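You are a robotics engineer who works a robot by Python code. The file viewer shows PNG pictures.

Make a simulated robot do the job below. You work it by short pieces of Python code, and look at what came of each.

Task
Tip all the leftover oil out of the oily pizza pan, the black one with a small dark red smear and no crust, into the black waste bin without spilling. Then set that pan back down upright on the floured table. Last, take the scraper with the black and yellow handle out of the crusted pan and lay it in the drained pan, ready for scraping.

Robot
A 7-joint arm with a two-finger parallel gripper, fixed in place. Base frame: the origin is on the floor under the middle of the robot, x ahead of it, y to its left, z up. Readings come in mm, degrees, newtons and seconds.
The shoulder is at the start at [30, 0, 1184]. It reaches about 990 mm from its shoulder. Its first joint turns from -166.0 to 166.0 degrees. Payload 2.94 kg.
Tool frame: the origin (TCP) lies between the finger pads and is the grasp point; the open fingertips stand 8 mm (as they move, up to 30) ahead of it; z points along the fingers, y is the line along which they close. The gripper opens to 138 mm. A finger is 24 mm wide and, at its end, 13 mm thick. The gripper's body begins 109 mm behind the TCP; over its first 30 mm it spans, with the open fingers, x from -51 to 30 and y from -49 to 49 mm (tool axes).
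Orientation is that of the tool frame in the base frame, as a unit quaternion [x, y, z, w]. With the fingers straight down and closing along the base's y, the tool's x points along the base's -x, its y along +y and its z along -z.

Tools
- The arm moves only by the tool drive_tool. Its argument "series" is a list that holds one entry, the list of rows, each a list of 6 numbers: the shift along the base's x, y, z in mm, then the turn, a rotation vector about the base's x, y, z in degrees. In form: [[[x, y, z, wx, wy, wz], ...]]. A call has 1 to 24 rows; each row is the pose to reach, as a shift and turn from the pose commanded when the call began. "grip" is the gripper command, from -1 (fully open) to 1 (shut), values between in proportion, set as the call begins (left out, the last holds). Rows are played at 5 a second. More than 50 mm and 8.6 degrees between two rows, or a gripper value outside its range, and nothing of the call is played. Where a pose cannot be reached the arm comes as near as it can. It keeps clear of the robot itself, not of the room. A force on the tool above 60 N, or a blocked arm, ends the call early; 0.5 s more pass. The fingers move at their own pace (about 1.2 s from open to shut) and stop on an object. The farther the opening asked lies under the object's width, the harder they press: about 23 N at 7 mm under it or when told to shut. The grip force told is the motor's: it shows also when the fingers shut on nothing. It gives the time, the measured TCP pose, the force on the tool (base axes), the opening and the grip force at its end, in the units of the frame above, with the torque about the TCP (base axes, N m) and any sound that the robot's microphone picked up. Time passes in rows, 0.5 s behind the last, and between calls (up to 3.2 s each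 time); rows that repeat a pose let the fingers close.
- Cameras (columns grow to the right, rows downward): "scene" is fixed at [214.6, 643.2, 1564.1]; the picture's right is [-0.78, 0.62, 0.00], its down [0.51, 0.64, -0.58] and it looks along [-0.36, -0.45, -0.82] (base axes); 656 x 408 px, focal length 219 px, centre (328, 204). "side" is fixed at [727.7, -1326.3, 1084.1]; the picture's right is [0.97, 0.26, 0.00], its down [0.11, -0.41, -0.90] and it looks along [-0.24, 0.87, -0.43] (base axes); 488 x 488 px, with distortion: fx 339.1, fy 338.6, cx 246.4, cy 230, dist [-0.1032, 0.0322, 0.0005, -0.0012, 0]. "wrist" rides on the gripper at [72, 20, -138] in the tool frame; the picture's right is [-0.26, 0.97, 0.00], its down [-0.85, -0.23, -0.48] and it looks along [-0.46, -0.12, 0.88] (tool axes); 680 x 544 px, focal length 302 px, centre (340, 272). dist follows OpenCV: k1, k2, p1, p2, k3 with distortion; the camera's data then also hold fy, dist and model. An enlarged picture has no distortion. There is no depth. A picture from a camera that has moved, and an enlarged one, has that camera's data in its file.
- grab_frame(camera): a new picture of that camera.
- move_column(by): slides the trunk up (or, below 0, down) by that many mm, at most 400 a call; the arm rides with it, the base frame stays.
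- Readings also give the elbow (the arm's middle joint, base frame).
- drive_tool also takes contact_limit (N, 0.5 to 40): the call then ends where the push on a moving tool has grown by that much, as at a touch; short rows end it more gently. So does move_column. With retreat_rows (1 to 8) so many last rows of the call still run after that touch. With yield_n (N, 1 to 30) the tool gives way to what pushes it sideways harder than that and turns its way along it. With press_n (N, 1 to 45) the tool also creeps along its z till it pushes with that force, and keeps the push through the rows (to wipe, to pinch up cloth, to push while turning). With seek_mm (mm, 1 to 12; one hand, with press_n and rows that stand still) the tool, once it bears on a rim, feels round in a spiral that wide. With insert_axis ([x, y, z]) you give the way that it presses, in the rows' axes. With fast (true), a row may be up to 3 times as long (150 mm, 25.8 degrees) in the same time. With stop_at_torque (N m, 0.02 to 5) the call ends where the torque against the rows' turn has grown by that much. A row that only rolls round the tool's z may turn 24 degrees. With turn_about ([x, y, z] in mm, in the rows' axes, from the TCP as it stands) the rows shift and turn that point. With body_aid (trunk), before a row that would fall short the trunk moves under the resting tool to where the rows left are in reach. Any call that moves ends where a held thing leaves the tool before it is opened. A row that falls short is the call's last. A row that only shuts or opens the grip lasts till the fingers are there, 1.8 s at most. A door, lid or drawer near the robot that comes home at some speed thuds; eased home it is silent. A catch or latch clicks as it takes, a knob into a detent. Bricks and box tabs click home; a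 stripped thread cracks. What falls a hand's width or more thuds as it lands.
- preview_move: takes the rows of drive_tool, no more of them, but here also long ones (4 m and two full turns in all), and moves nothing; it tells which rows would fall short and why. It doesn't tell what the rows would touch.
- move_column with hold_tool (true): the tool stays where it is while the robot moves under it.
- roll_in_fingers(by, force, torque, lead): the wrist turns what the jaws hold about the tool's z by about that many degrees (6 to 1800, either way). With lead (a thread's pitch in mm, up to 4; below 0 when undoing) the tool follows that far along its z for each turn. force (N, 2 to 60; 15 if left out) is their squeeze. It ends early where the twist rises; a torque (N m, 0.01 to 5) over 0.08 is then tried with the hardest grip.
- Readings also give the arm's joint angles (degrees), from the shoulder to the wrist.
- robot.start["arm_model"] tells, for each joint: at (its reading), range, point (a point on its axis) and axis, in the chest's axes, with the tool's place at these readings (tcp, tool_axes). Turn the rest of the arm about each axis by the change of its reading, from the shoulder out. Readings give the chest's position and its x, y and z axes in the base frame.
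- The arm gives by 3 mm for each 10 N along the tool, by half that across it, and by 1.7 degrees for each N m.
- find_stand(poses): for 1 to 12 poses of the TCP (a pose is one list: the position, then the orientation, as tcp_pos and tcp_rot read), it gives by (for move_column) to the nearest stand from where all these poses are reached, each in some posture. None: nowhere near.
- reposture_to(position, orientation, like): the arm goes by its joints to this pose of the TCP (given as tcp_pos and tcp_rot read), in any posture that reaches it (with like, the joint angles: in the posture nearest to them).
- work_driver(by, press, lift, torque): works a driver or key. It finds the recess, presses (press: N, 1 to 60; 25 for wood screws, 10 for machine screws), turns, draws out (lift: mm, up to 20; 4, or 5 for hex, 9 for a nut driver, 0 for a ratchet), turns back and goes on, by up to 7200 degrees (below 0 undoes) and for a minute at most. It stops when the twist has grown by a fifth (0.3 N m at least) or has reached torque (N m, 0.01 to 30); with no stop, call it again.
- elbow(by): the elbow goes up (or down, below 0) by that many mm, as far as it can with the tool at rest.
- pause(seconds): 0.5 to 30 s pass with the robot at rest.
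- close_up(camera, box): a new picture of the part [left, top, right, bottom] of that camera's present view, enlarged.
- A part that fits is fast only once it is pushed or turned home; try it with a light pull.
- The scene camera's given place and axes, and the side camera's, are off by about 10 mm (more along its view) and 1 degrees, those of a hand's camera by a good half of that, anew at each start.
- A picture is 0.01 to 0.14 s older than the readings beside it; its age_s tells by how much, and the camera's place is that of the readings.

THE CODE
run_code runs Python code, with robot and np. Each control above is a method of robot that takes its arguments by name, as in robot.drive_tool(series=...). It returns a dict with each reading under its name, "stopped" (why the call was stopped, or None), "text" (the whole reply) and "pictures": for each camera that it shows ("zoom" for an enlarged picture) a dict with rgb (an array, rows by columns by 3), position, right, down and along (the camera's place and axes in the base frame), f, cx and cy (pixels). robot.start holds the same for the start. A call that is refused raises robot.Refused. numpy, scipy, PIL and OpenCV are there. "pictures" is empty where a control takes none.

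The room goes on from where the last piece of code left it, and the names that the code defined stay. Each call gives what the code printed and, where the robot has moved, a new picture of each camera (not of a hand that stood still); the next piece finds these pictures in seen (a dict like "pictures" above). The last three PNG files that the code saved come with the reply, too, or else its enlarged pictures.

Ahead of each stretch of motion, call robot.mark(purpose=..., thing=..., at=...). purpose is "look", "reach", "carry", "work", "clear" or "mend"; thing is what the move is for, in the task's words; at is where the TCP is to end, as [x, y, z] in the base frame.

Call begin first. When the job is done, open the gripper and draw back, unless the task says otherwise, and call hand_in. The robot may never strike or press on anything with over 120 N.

Request:
begin()

```text
The code runs in /workdir/runs/start0.
t: 0.0
tcp_pos: [510.2, -131.9, 1169.9]
tcp_rot: [0.0, 1.0, 0.001, -0.001]
ft_force: [0.7, 0.1, 0.6]
wrist_torque: [0.02, -0.03, 0.01]
gripper_width: 138.1
grasp_force: 0.1
joint angles: [18.3, 19.9, 3.8, 87.0, -1.3, 73.2, -14.3]
elbow: [179.4, -45.9, 1513.3]
trunk travel left (down, up): [-405.0, 49.0]
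chest position: [0.2, 1.2, 1184.7]
chest axes: [[1.0, 0.0002, 0.0], [-0.0002, 1.0, 0.0], [0.0, 0.0, 1.0]]
at 0 s; pictures: scene, wrist, side
```

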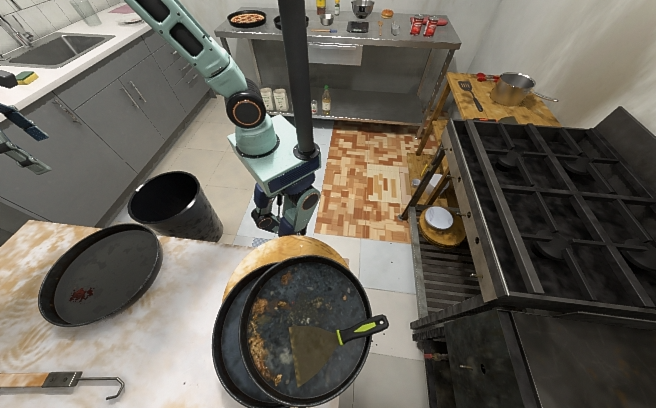

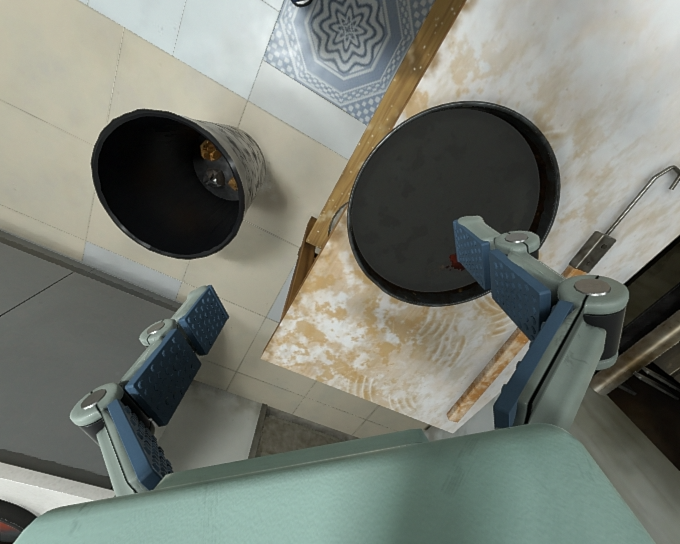

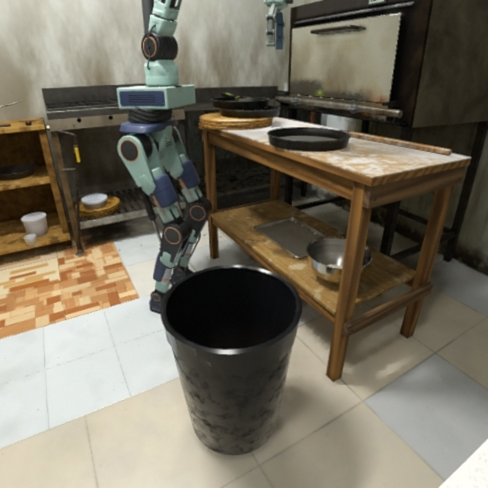

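```python
from PIL import Image
import cv2, json
S=robot.start
print({k:(v if k not in('pictures',) else None) for k,v in S.items()})
for c,p in S['pictures'].items():
    print(c,{k:(np.round(v,4).tolist() if k!='rgb' and not isinstance(v,str) else (v if isinstance(v,str) else v.shape)) for k,v in p.items()})
def save(p,name,s=1):
    im=Image.fromarray(np.asarray(p['rgb']).astype(np.uint8))
    if s!=1: im=im.resize((int(im.width*s),int(im.height*s)),Image.LANCZOS)
    im.save(name)
P0=S['pictures']
save(P0['scene'],'a.png',2);save(P0['wrist'],'b.png',2);save(P0['side'],'c.png',2)
```

```text
{'stopped': None, 'text': 't: 0.0\ntcp_pos: [510.2, -131.9, 1169.9]\ntcp_rot: [0.0, 1.0, 0.001, -0.001]\nft_force: [0.7, 0.1, 0.6]\nwrist_torque: [0.02, -0.03, 0.01]\ngripper_width: 138.1\ngrasp_force: 0.1\njoint angles: [18.3, 19.9, 3.8, 87.0, -1.3, 73.2, -14.3]\nelbow: [179.4, -45.9, 1513.3]\ntrunk travel left (down, up): [-405.0, 49.0]\nchest position: [0.2, 1.2, 1184.7]\nchest axes: [[1.0, 0.0002, 0.0], [-0.0002, 1.0, 0.0], [0.0, 0.0, 1.0]]', 't': 0.0, 'tcp_pos': [510.2, -131.9, 1169.9], 'tcp_rot': [0.0, 1.0, 0.001, -0.001], 'ft_force': [0.7, 0.1, 0.6], 'wrist_torque': [0.02, -0.03, 0.01], 'gripper_width': 138.1, 'grasp_force': 0.1, 'joint angles': [18.3, 19.9, 3.8, 87.0, -1.3, 73.2, -14.3], 'elbow': [179.4, -45.9, 1513.3], 'trunk travel left (down, up)': [-405.0, 49.0], 'chest position': [0.2, 1.2, 1184.7], 'chest axes': [[1.0, 0.0002, 0.0], [-0.0002, 1.0, 0.0], [0.0, 0.0, 1.0]], 'pictures': None, 'arm_model': {'at': [18.3, 19.89, 3.8, 86.96, -1.35, 73.19, -14.35], 'range': [[-164.0, 164.0], [-84.0, 118.0], [-147.0, 147.0], [2.0, 147.0], [-164.0, 164.0], [-115.0, 115.0], [-172.0, 172.0]], 'point': [[30.0, 0.0, -140.0], [30.0, 0.0, 0.0], [64.9, -11.5, 101.6], [177.5, -46.4, 326.9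], [290.8, -76.2, 327.2], [511.5, -132.6, 258.4], [511.5, -132.6, 188.4]], 'axis': [[0.0, 0.0, -1.0], [0.314, 0.9494, 0.0], [0.3231, -0.1069, 0.9403], [0.2541, 0.9669, 0.0226], [0.9275, -0.237, -0.2892], [0.2476, 0.9689, 0.0001], [0.0, 0.0001, -1.0]], 'slides': [False, False, False, False, False, False, False], 'tcp': [511.5, -132.6, -13.6], 'tool_axes': [[-1.0, -0.0002, 0.0], [-0.0002, 1.0, 0.0001], [0.0, 0.0001, -1.0]]}}
scene {'position': [214.6, 643.2, 1564.1], 'right': [-0.7825, 0.6227, 0.0], 'down': [0.5089, 0.6395, -0.5763], 'along': [-0.3589, -0.4509, -0.8172], 'f': 218.8, 'cx': 328.0, 'cy': 204.0, 'age_s': 0.084, 'rgb': (408, 656, 3)}
wrist {'position': [439.8, -110.5, 1310.0], 'right': [0.261, 0.9654, 0.0001], 'down': [0.8488, -0.2295, 0.4761], 'along': [0.4597, -0.1243, -0.8794], 'f': 301.9, 'cx': 340.0, 'cy': 272.0, 'age_s': 0.028, 'rgb': (544, 680, 3)}
side {'position': [727.7, -1326.3, 1084.1], 'right': [0.9655, 0.2604, 0.0], 'down': [0.1108, -0.4109, -0.9049], 'along': [-0.2357, 0.8737, -0.4256], 'f': 339.1, 'cx': 246.4, 'cy': 230.0, 'fy': 338.6, 'dist': [-0.1032, 0.0322, 0.0005, -0.0012, 0.0], 'model': 'radial', 'age_s': 0.099, 'rgb': (488, 488, 3)}
at 0 s; pictures: a.png, b.png, c.png
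```

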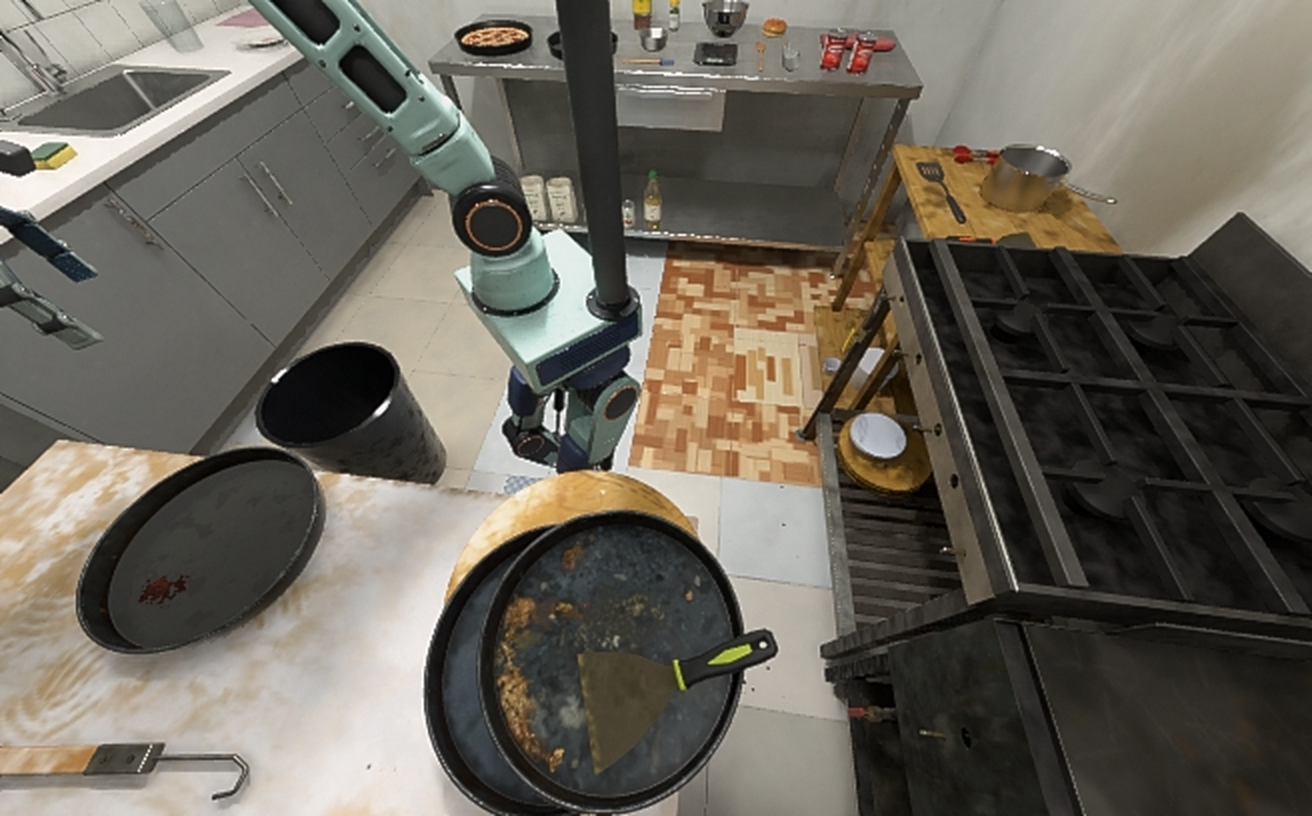

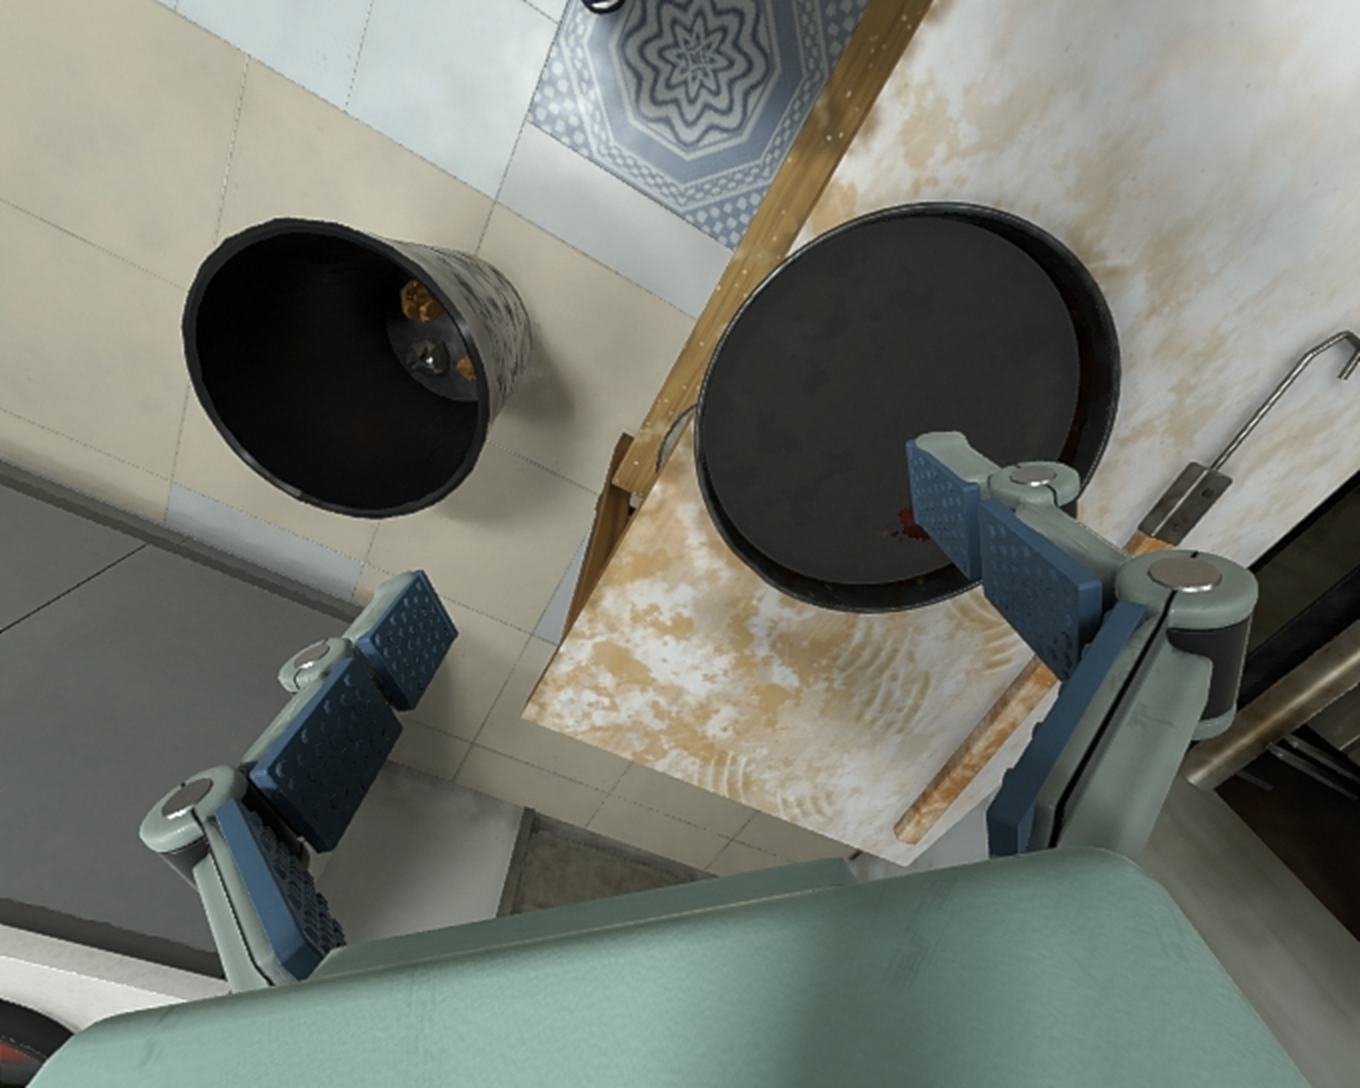

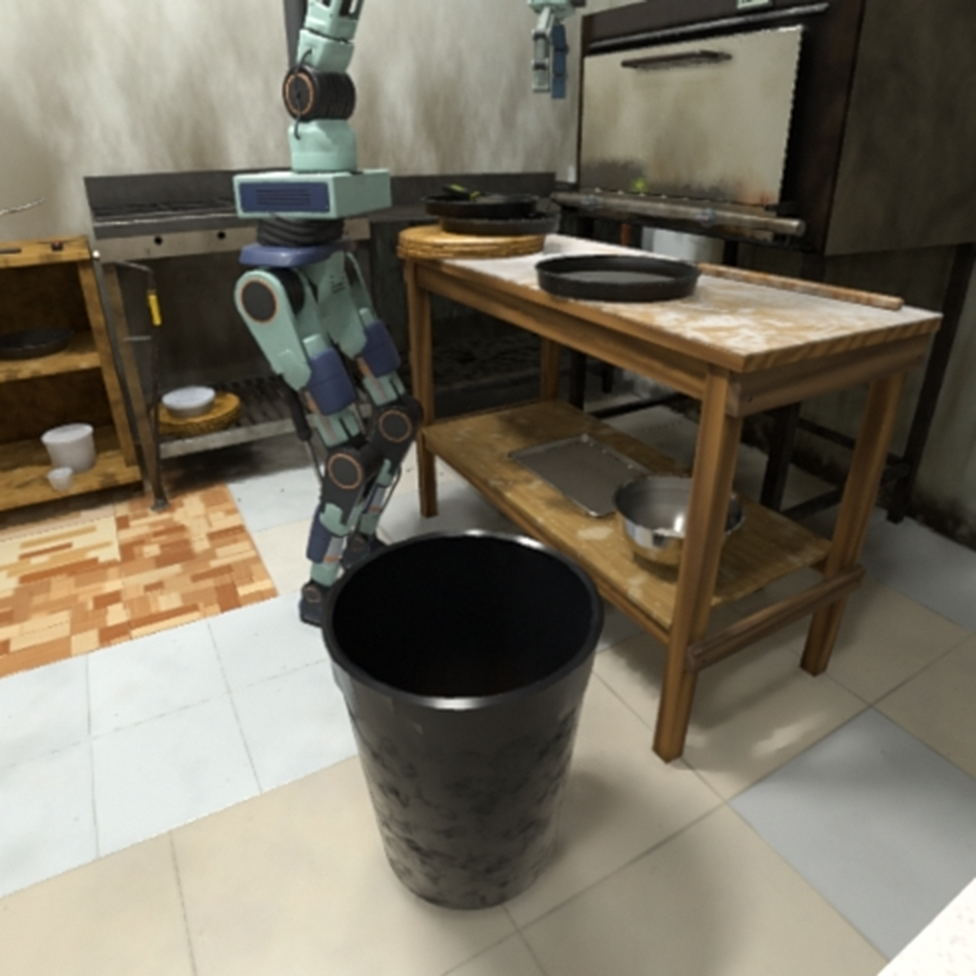

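```python
Z={}
def zoom(cam,box,name):
    r=robot.close_up(camera=cam,box=box)
    p=r['pictures']['zoom']; Z[name]=p; save(p,name+'.png')
    print(name,{k:(np.round(v,4).tolist() if k!='rgb' and not isinstance(v,str) else (v if isinstance(v,str) else v.shape)) for k,v in p.items()})
    return p
zoom('scene',[25,205,175,340],'s_pan');zoom('wrist',[335,85,575,320],'w_pan');zoom('side',[255,105,365,175],'d_pan')
```

```text
s_pan {'position': [214.6, 643.2, 1564.1], 'right': [-0.7825, 0.6227, 0.0], 'down': [0.5089, 0.6395, -0.5763], 'along': [-0.3589, -0.4509, -0.8172], 'f': 661.2, 'cx': 991.3, 'cy': -3.0, 'age_s': 0.084, 'rgb': (408, 656, 3)}
w_pan {'position': [439.8, -110.5, 1310.0], 'right': [0.261, 0.9654, 0.0001], 'down': [0.8488, -0.2295, 0.4761], 'along': [0.4597, -0.1243, -0.8794], 'f': 698.9, 'cx': 73.8, 'cy': 432.9, 'age_s': 0.028, 'rgb': (544, 680, 3)}
d_pan {'position': [727.7, -1326.3, 1084.1], 'right': [0.9655, 0.2604, 0.0], 'down': [0.1108, -0.4109, -0.9049], 'along': [-0.2357, 0.8737, -0.4256], 'f': 1459.5, 'cx': -37.4, 'cy': 639.8, 'age_s': 0.099, 'rgb': (488, 488, 3)}
at 0 s; pictures: s_pan.png, w_pan.png, d_pan.png
```

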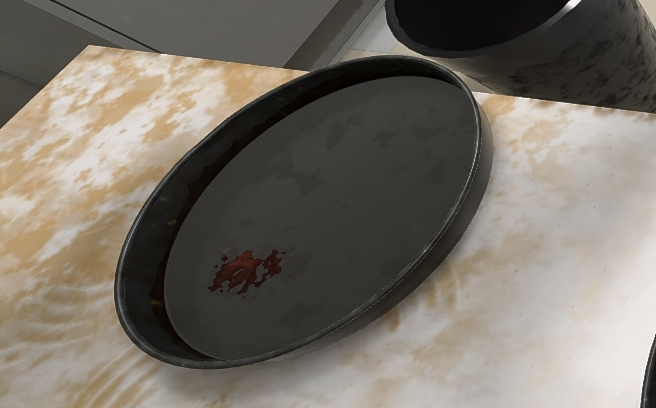

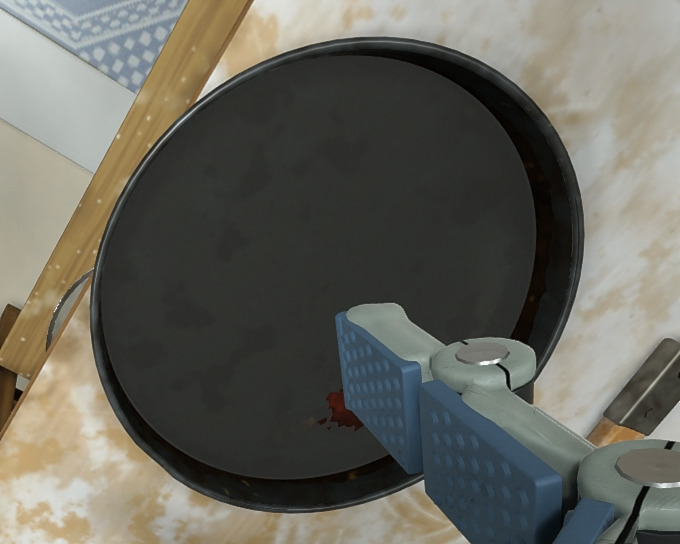

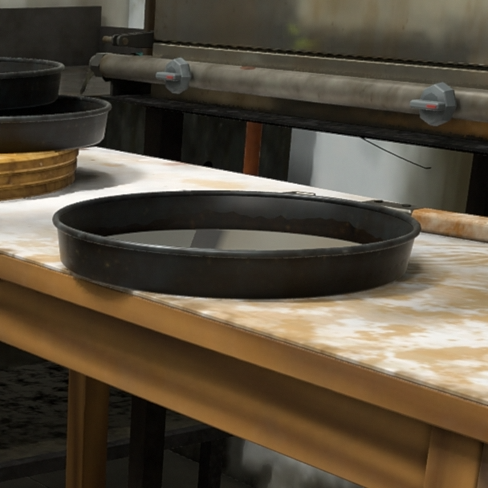

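```python
zoom('scene',[200,240,400,408],'s_scr');zoom('side',[195,75,290,145],'d_scr');zoom('side',[145,250,320,400],'d_bin')
```

```text
s_scr {'position': [214.6, 643.2, 1564.1], 'right': [-0.7825, 0.6227, 0.0], 'down': [0.5089, 0.6395, -0.5763], 'along': [-0.3589, -0.4509, -0.8172], 'f': 531.3, 'cx': 396.0, 'cy': -87.4, 'age_s': 0.084, 'rgb': (408, 656, 3)}
d_scr {'position': [727.7, -1326.3, 1084.1], 'right': [0.9655, 0.2604, 0.0], 'down': [0.1108, -0.4109, -0.9049], 'along': [-0.2357, 0.8737, -0.4256], 'f': 1700.2, 'cx': 263.3, 'cy': 857.5, 'age_s': 0.099, 'rgb': (488, 488, 3)}
d_bin {'position': [727.7, -1326.3, 1084.1], 'right': [0.9655, 0.2604, 0.0], 'down': [0.1108, -0.4109, -0.9049], 'along': [-0.2357, 0.8737, -0.4256], 'f': 916.4, 'cx': 282.6, 'cy': -20.8, 'age_s': 0.099, 'rgb': (488, 488, 3)}
at 0 s; pictures: s_scr.png, d_scr.png, d_bin.png
```

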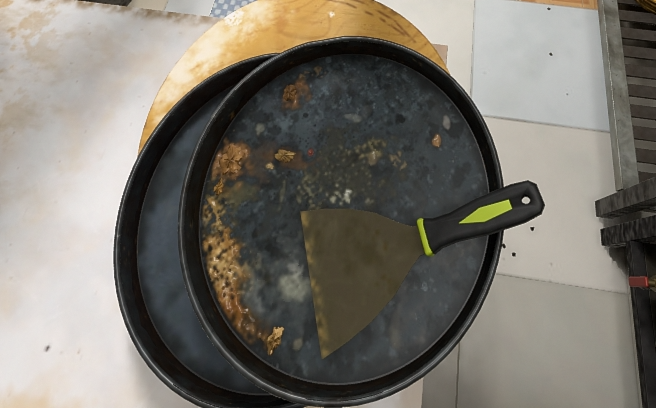

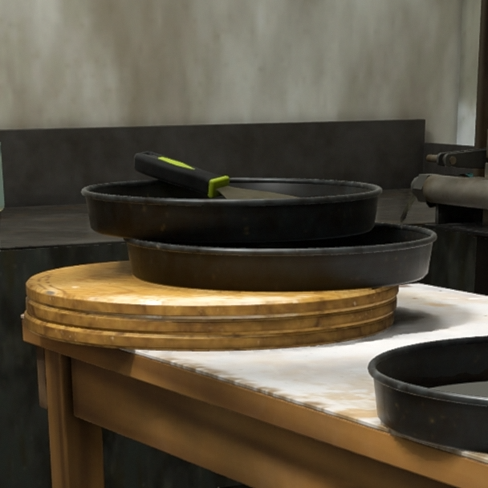

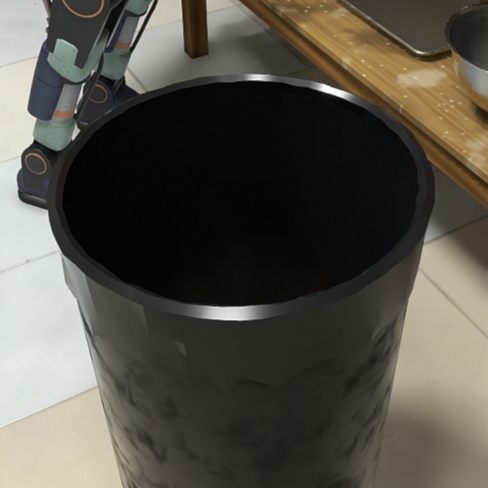

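```python
from scipy.optimize import least_squares
from scipy.spatial.transform import Rotation as Rot
def axes(p):
    M=np.array([p['right'],p['down'],p['along']],float).T
    U,_,Vt=np.linalg.svd(M); return U@Vt
def nrm(p,u,v):
    if 'dist' in p and p.get('dist') is not None:
        K=np.array([[p['f'],0,p['cx']],[0,p.get('fy',p['f']),p['cy']],[0,0,1.]])
        x,y=cv2.undistortPoints(np.array([[[u,v]]],float),K,np.array(p['dist'],float))[0,0]
    else: x,y=(u-p['cx'])/p['f'],(v-p['cy'])/p['f']
    return np.array([x,y,1.])
def ray(p,u,v):
    d=axes(p)@nrm(p,u,v); return np.array(p['position'],float),d/np.linalg.norm(d)
def proj(p,X):
    X=np.atleast_2d(X); q=(X-np.array(p['position']))@axes(p); x=q[:,0]/q[:,2];y=q[:,1]/q[:,2]
    if p.get('dist') is not None:
        k1,k2,p1,p2,k3=p['dist'];r2=x*x+y*y;g=1+k1*r2+k2*r2**2+k3*r2**3
        x,y=x*g+2*p1*x*y+p2*(r2+2*x*x),y*g+p1*(r2+2*y*y)+2*p2*x*y
    return np.c_[p['cx']+p['f']*x,p['cy']+p.get('fy',p['f'])*y]
def onz(p,u,v,z):
    o,d=ray(p,u,v); return o+d*(z-o[2])/d[2]
def tri(*obs):
    A=np.zeros((3,3));b=np.zeros(3);R=[]
    for p,u,v in obs:
        o,d=ray(p,u,v);M=np.eye(3)-np.outer(d,d);A+=M;b+=M@o;R.append((o,M))
    X=np.linalg.solve(A,b);return X.round(1),[round(float(np.linalg.norm(M@(X-o))),1) for o,M in R]
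print('table corner',tri((Z['s_pan'],88,45),(P0['wrist'],261.5,358),(P0['side'],372,178.5)))
print('table corner2',tri((P0['wrist'],453,432.5),(P0['side'],471,157)))
print('smear',tri((Z['s_pan'],236,270),(Z['w_pan'],345,412)))
pan_obs={'s_pan':[(114,295),(122,250),(150,197),(200,142),(260,96),(320,68),(385,55),(440,63),(472,92),(482,135),(470,195),(430,255),(370,308),(300,347),(220,368),(160,359),(126,333)],
'w_pan':[(91,300),(100,240),(130,175),(190,105),(270,57),(370,37),(460,52),(530,99),(572,165),(584,230),(572,305),(545,365),(400,489),(300,513),(210,495),(140,442),(100,370)],
'd_pan':[(52,218),(80,202),(150,192),(230,190),(320,196),(390,209),(421,227)]}
bin_obs={'d_bin':[(48,195),(65,150),(120,105),(180,83),(250,74),(320,83),(390,112),(425,150),(435,195),(415,245),(370,283),(310,309),(240,321),(170,313),(110,289),(65,250)]}
Z['w0']=P0['wrist'];Z['s0']=P0['scene'];Z['d0']=P0['side']
bin_obs['w0']=[(91.5,165),(97,137),(115,117),(143,109),(175,113),(210,133),(235,165),(245,200),(238,232),(218,252),(187,259),(150,250),(118,226),(98,195)]
bin_obs['s0']=[(127.5,207),(136,189),(155,176),(178,171),(194,176),(200,188),(194,206),(176,219),(152,224),(135,220)]
def fitc(obs,x0):
    def res(x):
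        return np.array([np.linalg.norm(onz(Z[k],u,v,x[2])[:2]-x[:2])-x[3] for k in obs for u,v in obs[k]])
    def res2(x):
        t=np.linspace(0,2*np.pi,2000);C=np.c_[x[0]+x[3]*np.cos(t),x[1]+x[3]*np.sin(t),np.full_like(t,x[2])]
        out=[]
        for k in obs:
            q=proj(Z[k],C);sc=np.linalg.norm(x[:3]-np.array(Z[k]['position']))/Z[k]['f']
            for u,v in obs[k]:
                out.append(cv2.pointPolygonTest(q.astype(np.float32),(float(u),float(v)),True)*sc)
        return np.array(out)
    r=least_squares(res2,x0,diff_step=1e-3);return r.x.round(1),np.sqrt(np.mean(r.fun**2)).round(2)
print(fitc(pan_obs,[600,30,880,160]))
for ks in (('s_pan','w_pan'),('w_pan','d_pan'),('s_pan','d_pan')): print(ks,fitc({k:pan_obs[k] for k in ks},[600,30,880,160]))
print(fitc(bin_obs,[500,-550,550,160]))
for ks in (('s0','w0'),('w0','d_bin'),('s0','d_bin')): print(ks,fitc({k:bin_obs[k] for k in ks},[500,-550,550,160]))
```

```text
table corner (array([ 835.1, -396.9,  838.7]), [11.3, 9.5, 13.0])
table corner2 (array([1196.2,  -23.9,  836.7]), [3.1, 3.1])
smear (array([725. ,  25.8, 838. ]), [1.9, 1.9])
(array([631.7,  10.4, 871.3, 163.9]), np.float64(6.28))
('s_pan', 'w_pan') (array([632.4,  10.4, 871. , 163.7]), np.float64(5.99))
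('w_pan', 'd_pan') (array([622.3,  10.3, 875.6, 154.9]), np.float64(3.36))
('s_pan', 'd_pan') (array([628.2,  12.5, 875.7, 165.9]), np.float64(3.92))
(array([ 498.3, -598.1,  505.7,  195.4]), np.float64(11.67))
('s0', 'w0') (array([ 501.9, -601.5,  501. ,  197.1]), np.float64(14.05))
('w0', 'd_bin') (array([ 503.4, -597.1,  505.3,  194.1]), np.float64(8.25))
('s0', 'd_bin') (array([ 486.7, -600.2,  508.2,  199.1]), np.float64(6.22))
at 0 s; pictures: none, as the robot has not moved
```

```python
zoom('wrist',[80,95,280,275],'w_bin');zoom('scene',[115,160,235,250],'s_bin');zoom('wrist',[540,150,680,290],'w_hook')
```

```text
w_bin {'position': [439.8, -110.5, 1310.0], 'right': [0.261, 0.9654, 0.0001], 'down': [0.8488, -0.2295, 0.4761], 'along': [0.4597, -0.1243, -0.8794], 'f': 912.5, 'cx': 823.6, 'cy': 534.9, 'age_s': 0.028, 'rgb': (544, 680, 3)}
s_bin {'position': [214.6, 643.2, 1564.1], 'right': [-0.7825, 0.6227, 0.0], 'down': [0.5089, 0.6395, -0.5763], 'along': [-0.3589, -0.4509, -0.8172], 'f': 991.7, 'cx': 1021.6, 'cy': 199.5, 'age_s': 0.084, 'rgb': (408, 656, 3)}
w_hook {'position': [439.8, -110.5, 1310.0], 'right': [0.261, 0.9654, 0.0001], 'down': [0.8488, -0.2295, 0.4761], 'along': [0.4597, -0.1243, -0.8794], 'f': 1173.2, 'cx': -641.1, 'cy': 474.1, 'age_s': 0.028, 'rgb': (544, 680, 3)}
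at 0 s; pictures: w_bin.png, s_bin.png, w_hook.png
```

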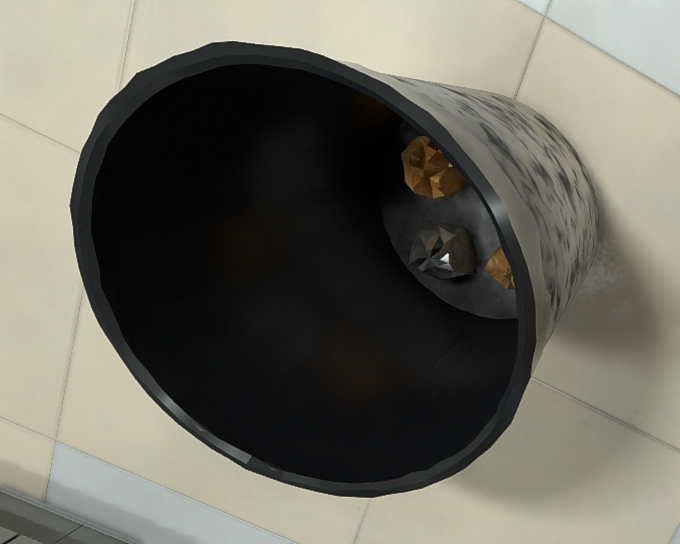

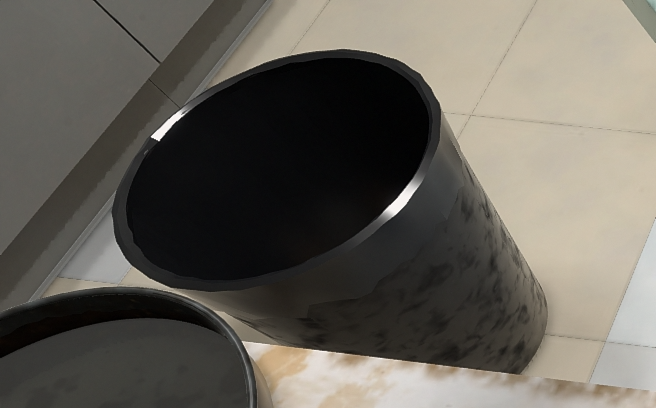

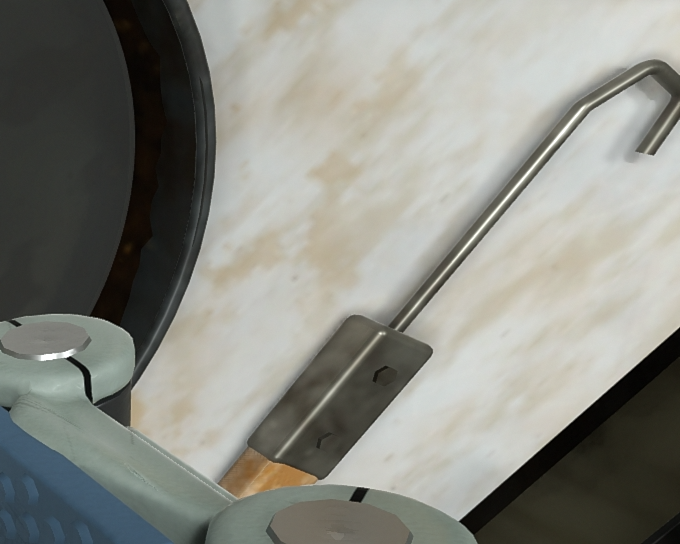

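```python
zoom('scene',[20,345,140,408],'s_hook');zoom('scene',[0,60,100,190],'s_fing');zoom('side',[235,0,315,65],'d_fing')
```

```text
s_hook {'position': [214.6, 643.2, 1564.1], 'right': [-0.7825, 0.6227, 0.0], 'down': [0.5089, 0.6395, -0.5763], 'along': [-0.3589, -0.4509, -0.8172], 'f': 1195.9, 'cx': 1683.7, 'cy': -707.2, 'age_s': 0.084, 'rgb': (408, 656, 3)}
s_fing {'position': [214.6, 643.2, 1564.1], 'right': [-0.7825, 0.6227, 0.0], 'down': [0.5089, 0.6395, -0.5763], 'along': [-0.3589, -0.4509, -0.8172], 'f': 686.6, 'cx': 1029.4, 'cy': 451.9, 'age_s': 0.084, 'rgb': (408, 656, 3)}
d_fing {'position': [727.7, -1326.3, 1084.1], 'right': [0.9655, 0.2604, 0.0], 'down': [0.1108, -0.4109, -0.9049], 'along': [-0.2357, 0.8737, -0.4256], 'f': 1968.1, 'cx': 68.1, 'cy': 1438.5, 'age_s': 0.099, 'rgb': (488, 488, 3)}
at 0 s; pictures: s_hook.png, s_fing.png, d_fing.png
```

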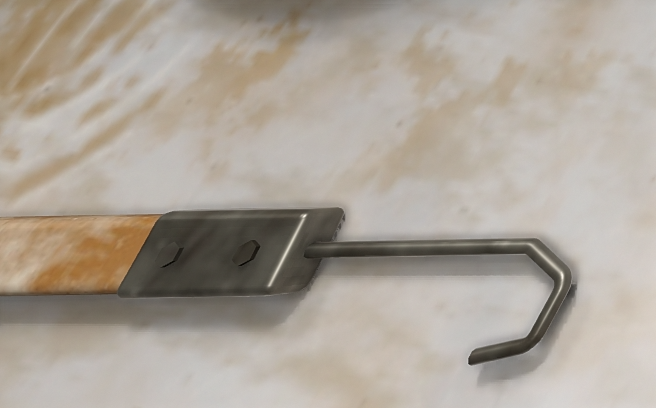

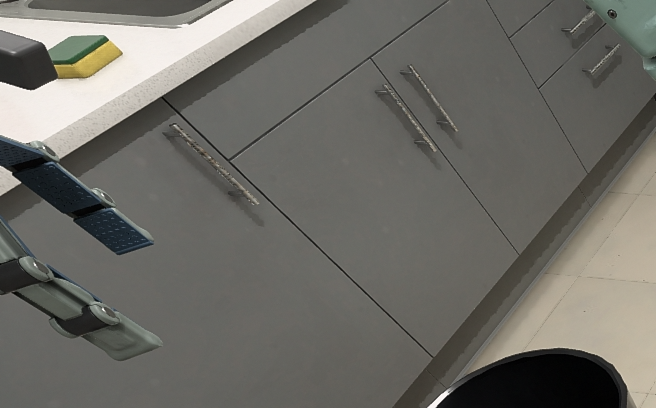

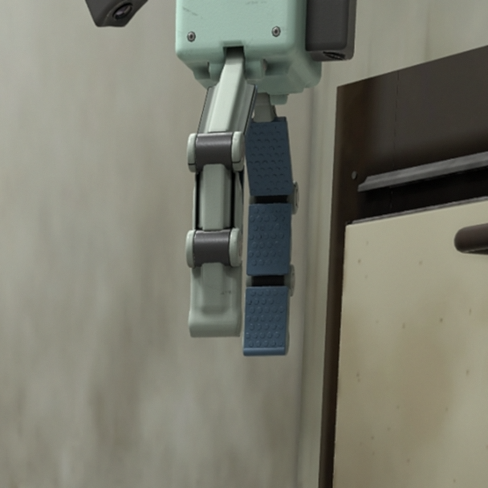

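```python
for k,pts in {'w_bin':[(545,15),(55,440),(369,498)],'w0':[(124,27.5),(265,61),(236,371),(181,283)],'s_bin':[(470,114),(606,341),(58,277)],'d0':[(363.5,401),(86,415.5),(46,369.5),(114.5,345),(259.5,465),(436,352)]}.items():
    for u,v in pts: print(k,u,v,onz(Z[k],u,v,0).round(0))
tips=np.array([[510.2+a*11,-131.9+b*69,1161.9] for a in(-1,1) for b in (-1,1)])
print(tips)
for k in('s_fing','d_fing','w0','w_pan'):print(k,proj(Z[k],tips).round(1).tolist())
print(tri((Z['s_hook'],246,253),(Z['w_hook'],387,376)),tri((Z['s_hook'],471,358),(Z['w_hook'],645,153)),tri((Z['s_hook'],533,246),(Z['w_hook'],582,106)))
```

```text
w_bin 545 15 [ 322. -439.    0.]
w_bin 55 440 [  654. -1399.     0.]
w_bin 369 498 [ 870. -979.    0.]
w0 124 27.5 [  11. -762.    0.]
w0 265 61 [ 225. -331.    0.]
w0 236 371 [ 1614. -1074.     0.]
w0 181 283 [  976. -1085.     0.]
s_bin 470 114 [  281. -1094.     0.]
s_bin 606 341 [ 287. -436.    0.]
s_bin 58 277 [ 1015. -1182.     0.]
d0 363.5 401 [ 931. -421.    0.]
d0 86 415.5 [ -18. -743.    0.]
d0 46 369.5 [-316. -616.    0.]
d0 114.5 345 [-124. -409.    0.]
d0 259.5 465 [ 612. -740.    0.]
d0 436 352 [1253.  -93.    0.]
[[ 499.2 -200.9 1161.9]
 [ 499.2  -62.9 1161.9]
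 [ 521.2 -200.9 1161.9]
 [ 521.2  -62.9 1161.9]]
s_fing [[183.2, 267.4], [194.8, 357.5], [152.3, 277.8], [160.6, 370.4]]
d_fing [[210.1, 344.4], [257.8, 362.4], [252.7, 343.5], [296.0, 361.7]]
w0 [[211.6, 273.2], [462.3, 210.2], [228.6, 304.6], [465.4, 249.0]]
w_pan [[-223.4, 435.6], [357.0, 289.9], [-184.2, 508.4], [364.1, 379.5]]
(array([756.7, 263.1, 851.4]), [7.4, 7.4]) (array([690.6, 363.3, 835.4]), [8.5, 8.5]) (array([663.1, 335. , 834.3]), [7.4, 7.4])
at 0 s; pictures: none, as the robot has not moved
```

```python
def camof(k): return {'s':0,'w':1,'d':2}[k[0]]
def corr(p,c):
    q=dict(p);M=axes(p);M2=M@Rot.from_rotvec(np.radians(c[3:])).as_matrix()
    q['position']=np.array(p['position'])+M@c[:3];q['right'],q['down'],q['along']=M2.T;return q
bin_obs={'d_bin':bin_obs['d_bin'],
'w_bin':[(70,208),(78,165),(100,112),(138,72),(210,43),(300,49),(390,88),(470,160),(515,232),(536,310),(530,375),(500,430),(450,476),(370,497),(290,486),(190,437),(110,345),(78,265)],
's_bin':[(112,212),(125,172),(150,138),(200,95),(270,62),(345,49),(395,58),(428,83),(441,115),(432,160),(400,212),(350,250),(290,279),(215,291),(160,282),(122,252)]}
pts=[ # obs, known(None or xyz with nan), sigma mm
([('s_pan',88,45),('w0',261.3,358),('d0',372,178.5)],'table'),
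([('w0',453,432.5),('d0',471,157)],'table'),
([('s_hook',246,253),('w_hook',387,376)],None),
([('s_hook',471,358),('w_hook',645,153)],None),
([('s_hook',533,246),('w_hook',582,106)],None),
([('s_hook',310,251),('w_hook',394,329)],None),
([('w_bin',545,15),('s_bin',606,341)],'floor'),
([('w0',124,27.5),('d0',86,415.5)],'floor'),
([('w_bin',250,460),('s_bin',155,139)],None),
]
known=[('s_fing',154,242,(-1,-1)),('s_fing',118,255,(1,-1)),('d_fing',243,355,(-1,1)),('d_fing',287,355,(1,1)),('w0',210.5,285,(-1,-1)),('w0',229,316.5,(1,-1)),('w_pan',336,313,(-1,1))]
tt=np.linspace(0,2*np.pi,721)
def circ_res(p,c,uv):
    C=np.c_[c[0]+c[3]*np.cos(tt),c[1]+c[3]*np.sin(tt),np.full_like(tt,c[2])];q=proj(p,C);out=[]
    for u,v in uv:
        i=np.argmin(((q[:-1]-[u,v])**2).sum(1));t=q[i+1]-q[i-1 if i else -2];t/=np.linalg.norm(t)
        out.append((t[0]*(v-q[i,1])-t[1]*(u-q[i,0])))
    return np.array(out)
def ba(x,verbose=False):
    cc=x[:18].reshape(3,6);pan=x[18:22];bn=x[22:26];zt=x[26];ft=x[27:30];X=x[30:].reshape(-1,3)
    C={k:corr(Z[k],cc[camof(k)]) for k in Z};r=[]
    for i,(sp,sr) in enumerate([(7,.7),(4,.4),(7,.7)]): r+=list(cc[i,:3]/np.array([sp,sp,1.5*sp]))+list(cc[i,3:]/sr)
    r+=list(ft/np.array([.7,1,2]))
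    for k in pan_obs:
        e=circ_res(C[k],pan,pan_obs[k]);r+=list(e/3)
        if verbose:print(k,e.round(1))
    for k in bin_obs:
        e=circ_res(C[k],bn,bin_obs[k]);r+=list(e/3)
        if verbose:print(k,e.round(1))
    for (obs,kn),P in zip(pts,X):
        for k,u,v in obs:
            e=proj(C[k],P)[0]-[u,v];r+=list(e/(.7 if k[1]=='0' else 2))
            if verbose:print(k,P.round(0),e.round(1))
        if kn=='table':r.append((P[2]-zt)/.5)
        if kn=='floor':r.append(P[2]/1)
    for k,u,v,(a,b) in known:
        e=proj(C[k],[510.2+a*(12+ft[0]),-131.9+b*(69+ft[1]),1161.9+ft[2]])[0]-[u,v];r+=list(e/(2 if k[1]=='0' else 3))
        if verbose:print(k,e.round(1))
    return np.array(r)
x0=np.r_[np.zeros(18),630,10,872,162,500,-600,505,195,838,0,0,0,np.concatenate([tri(*[(Z[k],u,v) for k,u,v in o])[0] for o,_ in pts])]
sol=least_squares(ba,x0,loss='soft_l1',x_scale='jac');ba(sol.x,True);print(sol.x[:18].reshape(3,6).round(2),sol.x[18:30].round(1))
cov=np.linalg.inv(sol.jac.T@sol.jac);print(np.sqrt(np.diag(cov))[:30].round(1))
```

```text
s_pan [ 1.1  0.7  0.2 -0.7  0.7  0.5  0.2  1.  -0.4 -0.8  3.1  3.2  1.6  0.1
 -0.5 -1.8 -0.1]
w_pan [-0.7  1.5  1.8  2.2  0.5 -2.4 -2.6 -2.3  0.1  1.2  0.6  0.6 -0.6  1.5
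 -0.7 -3.7 -2.6]
d_pan [ 0.5  0.7  1.2  1.2  0.5 -0.5  0.9]
d_bin [ 0.6  1.3  0.2 -0.5 -0.  -0.9  0.9  0.5 -0.5 -0.7 -1.2 -0.   2.   0.6
 -1.1 -1. ]
w_bin [ 0.7 -1.7 -0.   1.2  1.4 -0.8 -1.3 -1.7 -0.1  1.5  1.  -2.5  0.3  0.5
  0.2  2.5  0.3 -0.9]
s_bin [ 0.5 -0.5 -1.5 -0.9 -0.8  0.5  0.8 -0.3 -0.4 -1.6  1.9  0.7  1.4 -0.
  0.  -0. ]
s_pan [ 833. -393.  825.] [1.6 1.1]
w0 [ 833. -393.  825.] [-0.2  0. ]
d0 [ 833. -393.  825.] [ 0.4 -0.5]
w0 [1200.  -23.  825.] [0.  0.1]
d0 [1200.  -23.  825.] [-0.1  0.2]
s_hook [742. 267. 851.] [-0.7  0.1]
w_hook [742. 267. 851.] [-0.3 -1.2]
s_hook [675. 364. 840.] [ 0.7 -0.2]
w_hook [675. 364. 840.] [0.4 1.1]
s_hook [648. 337. 839.] [-0.2  0.1]
w_hook [648. 337. 839.] [-0.1 -0.3]
s_hook [729. 277. 839.] [ 0.2 -0.1]
w_hook [729. 277. 839.] [0.1 0.4]
w_bin [ 292. -422.    0.] [-0.5  0. ]
s_bin [ 292. -422.    0.] [0.2 0.9]
w0 [ -24. -743.   -0.] [-0.1  0.2]
d0 [ -24. -743.   -0.] [-0.1 -0.3]
w_bin [ 613. -727.  500.] [-0.3 -0.4]
s_bin [ 613. -727.  500.] [-0.4  0.5]
s_fing [0.5 0.7]
s_fing [ 0.1 -0.9]
d_fing [0.4 0.1]
d_fing [-1.5 -1. ]
w0 [ 0.6 -0.9]
w0 [0.3 0.4]
w_pan [-0.3  0.5]
[[-9.37 -0.6  33.21 -0.22 -0.19 -0.75]
 [ 2.35 -3.08 -7.22  0.98 -0.07  0.76]
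 [ 3.52 -4.47 -0.57 -0.31 -0.04  0.44]] [ 6.182e+02  2.060e+01  8.666e+02  1.596e+02  4.883e+02 -5.905e+02
  4.974e+02  1.972e+02  8.253e+02  1.000e-01  8.000e-01  2.000e-01]
[5.9 4.3 5.5 0.2 0.3 0.3 1.  1.4 2.8 0.3 0.2 0.3 5.8 5.9 5.4 0.2 0.3 0.2
 1.8 2.3 2.5 1.1 3.7 3.9 2.9 1.  3.5 0.5 0.9 1.9]
at 0 s; pictures: none, as the robot has not moved
```

```python
CC=sol.x[:18].reshape(3,6).copy()
def K(k): return corr(Z[k],CC[camof(k)])
def bright(k,g=0.55,s=2):
    a=(255*(np.asarray(Z[k]['rgb'])/255.)**g).astype(np.uint8);save({'rgb':a},k+'.png',s)
zoom('side',[262,115,312,160],'d_panL');zoom('side',[305,115,355,160],'d_panR');bright('d_panL');bright('d_panR');bright('s_pan')
```

```text
d_panL {'position': [727.7, -1326.3, 1084.1], 'right': [0.9655, 0.2604, 0.0], 'down': [0.1108, -0.4109, -0.9049], 'along': [-0.2357, 0.8737, -0.4256], 'f': 3241.9, 'cx': -149.9, 'cy': 1140.5, 'age_s': 0.099, 'rgb': (488, 488, 3)}
d_panR {'position': [727.7, -1326.3, 1084.1], 'right': [0.9655, 0.2604, 0.0], 'down': [0.1108, -0.4109, -0.9049], 'along': [-0.2357, 0.8737, -0.4256], 'f': 3172.3, 'cx': -552.7, 'cy': 1126.5, 'age_s': 0.099, 'rgb': (488, 488, 3)}
at 0 s; pictures: d_panL.png, d_panR.png, s_pan.png
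```

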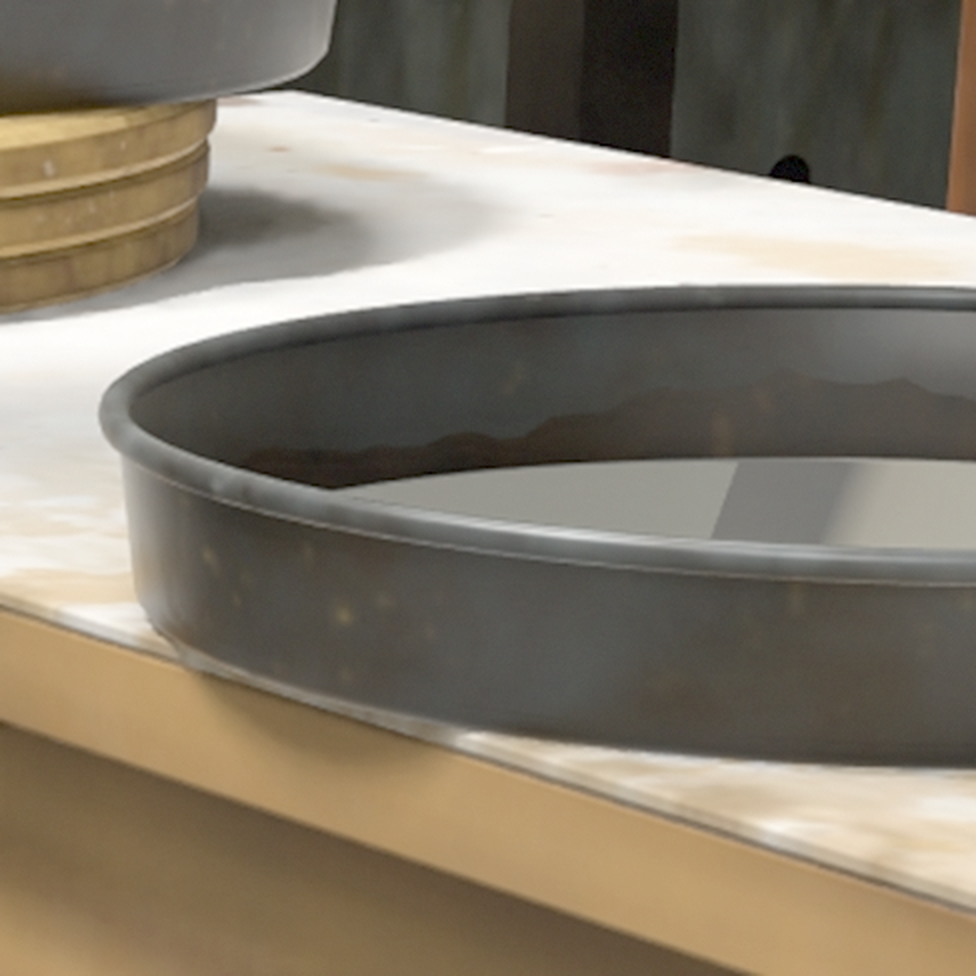

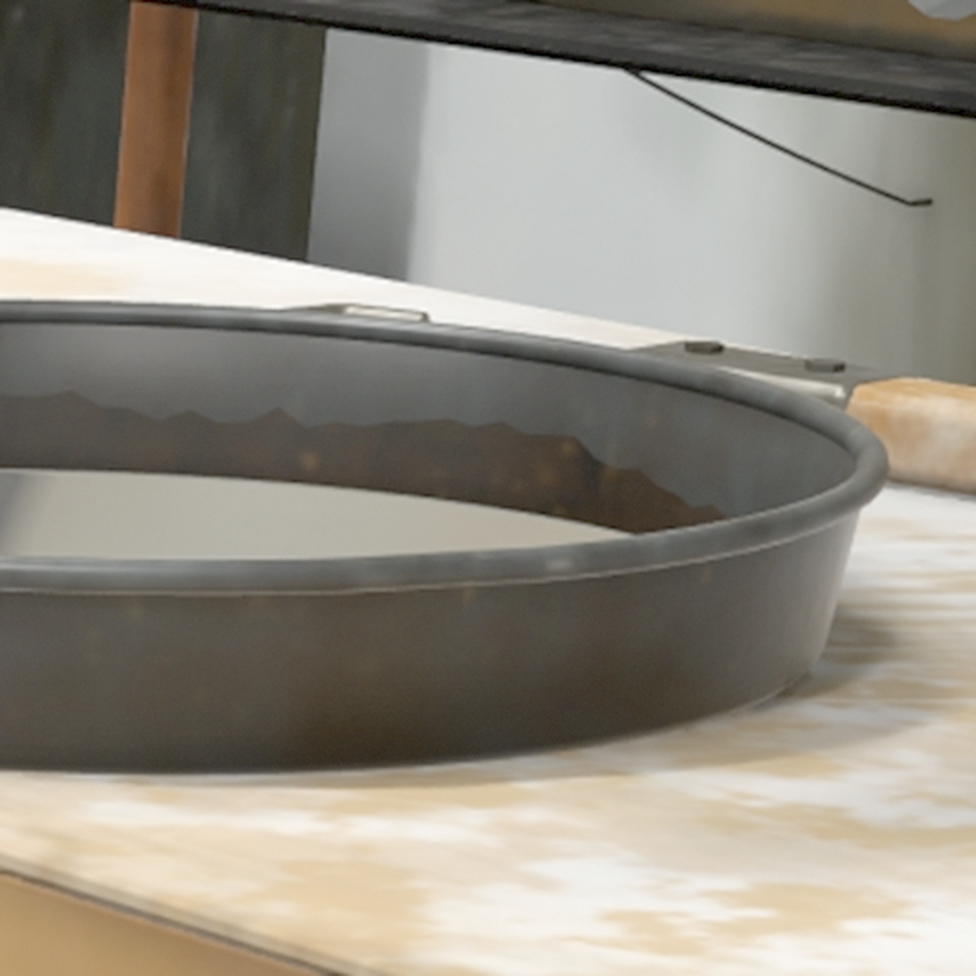

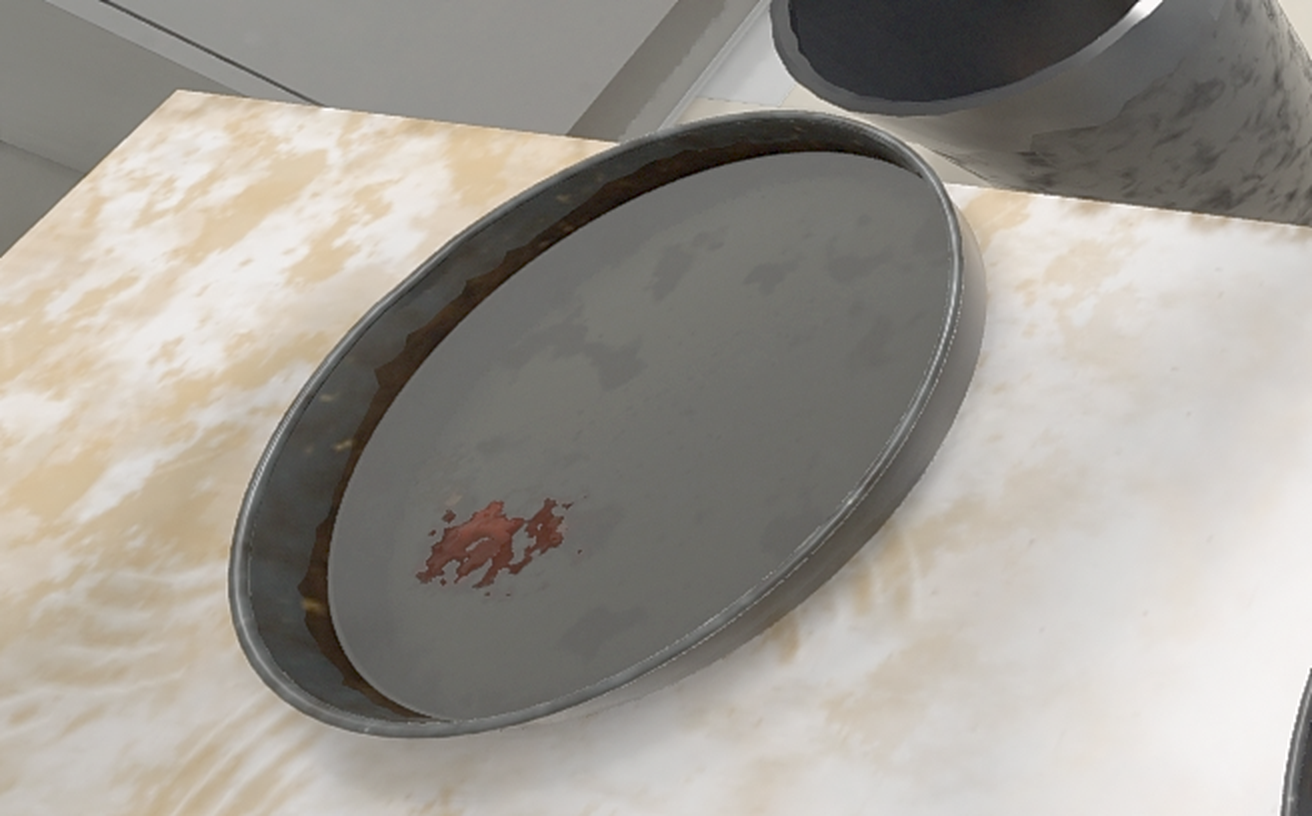

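```python
pc=sol.x[18:20]
def sil(k,u,v,c=pc):
    o,d=ray(K(k),u,v);t=((c-o[:2])@d[:2])/(d[:2]@d[:2]);P=o+t*d;return round(float(np.linalg.norm(P[:2]-c)),1),round(float(P[2]),1)
def oncyl(k,u,v,R,far,c=pc):
    o,d=ray(K(k),u,v);a=d[:2]@d[:2];b=2*(o[:2]-c)@d[:2];cc=(o[:2]-c)@(o[:2]-c)-R*R;t=(-b+(1 if far else -1)*np.sqrt(b*b-4*a*cc))/2/a;return (o+t*d).round(1)
for k,l in {'d_panL':[(99,415),(122,460),(134,590)],'d_panR':[(889,468),(860,513),(826,645)]}.items():
    print(k,[sil(k,u/2,v/2) for u,v in l])
print('near',[oncyl('d_panL',450,v/2,R,0)[2] for v,R in((548,157),(584,157),(767,149))],'far',[oncyl('d_panL',400,v/2,R,1)[2] for v,R in((284,157),(308,156),(457,149))])
fl={'s_pan':[(164,290),(178,230),(230,157),(300,102),(400,76),(450,83),(190,347)],'w_pan':[(370,55),(480,104),(536,230),(300,480),(200,461)],'d_pan':[(230,229)]}
r=least_squares(lambda x:np.concatenate([circ_res(K(k),x,fl[k]) for k in fl]),[618,20,830,149]);print(r.x.round(1),r.fun.round(1))
# table edge
print([onz(K('s_pan'),u,v,825.3).round(0) for u,v in((88,45),(300,70),(655,113))],onz(K('s_scr'),447,44,825.3).round(0))
zoom('scene',[280,300,400,395],'s_scr2');zoom('side',[210,82,258,115],'d_scr2');bright('s_scr2',.8);bright('d_scr2',.7)
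```

```text
d_panL [(159.7, 865.3), (154.9, 856.3), (151.9, 830.5)]
d_panR [(160.9, 864.5), (156.5, 855.5), (153.1, 829.4)]
near [np.float64(868.6), np.float64(862.3), np.float64(828.1)] far [np.float64(867.8), np.float64(862.8), np.float64(831.7)]
[618.5  19.2 833.5 150.8] [-1.7 -0.6  1.3  4.1 -1.1 -0.8  1.   0.6 -1.   1.   0.6 -1.4 -1.4]
[array([ 835., -396.,  825.]), array([ 632., -196.,  825.]), array([314., 122., 825.])] [-17. 451. 825.]
s_scr2 {'position': [214.6, 643.2, 1564.1], 'right': [-0.7825, 0.6227, 0.0], 'down': [0.5089, 0.6395, -0.5763], 'along': [-0.3589, -0.4509, -0.8172], 'f': 939.5, 'cx': 276.5, 'cy': -412.3, 'age_s': 0.084, 'rgb': (408, 656, 3)}
d_scr2 {'position': [727.7, -1326.3, 1084.1], 'right': [0.9655, 0.2604, 0.0], 'down': [0.1108, -0.4109, -0.9049], 'along': [-0.2357, 0.8737, -0.4256], 'f': 3377.8, 'cx': 369.0, 'cy': 1578.7, 'age_s': 0.099, 'rgb': (488, 488, 3)}
at 0 s; pictures: s_scr2.png, d_scr2.png
```

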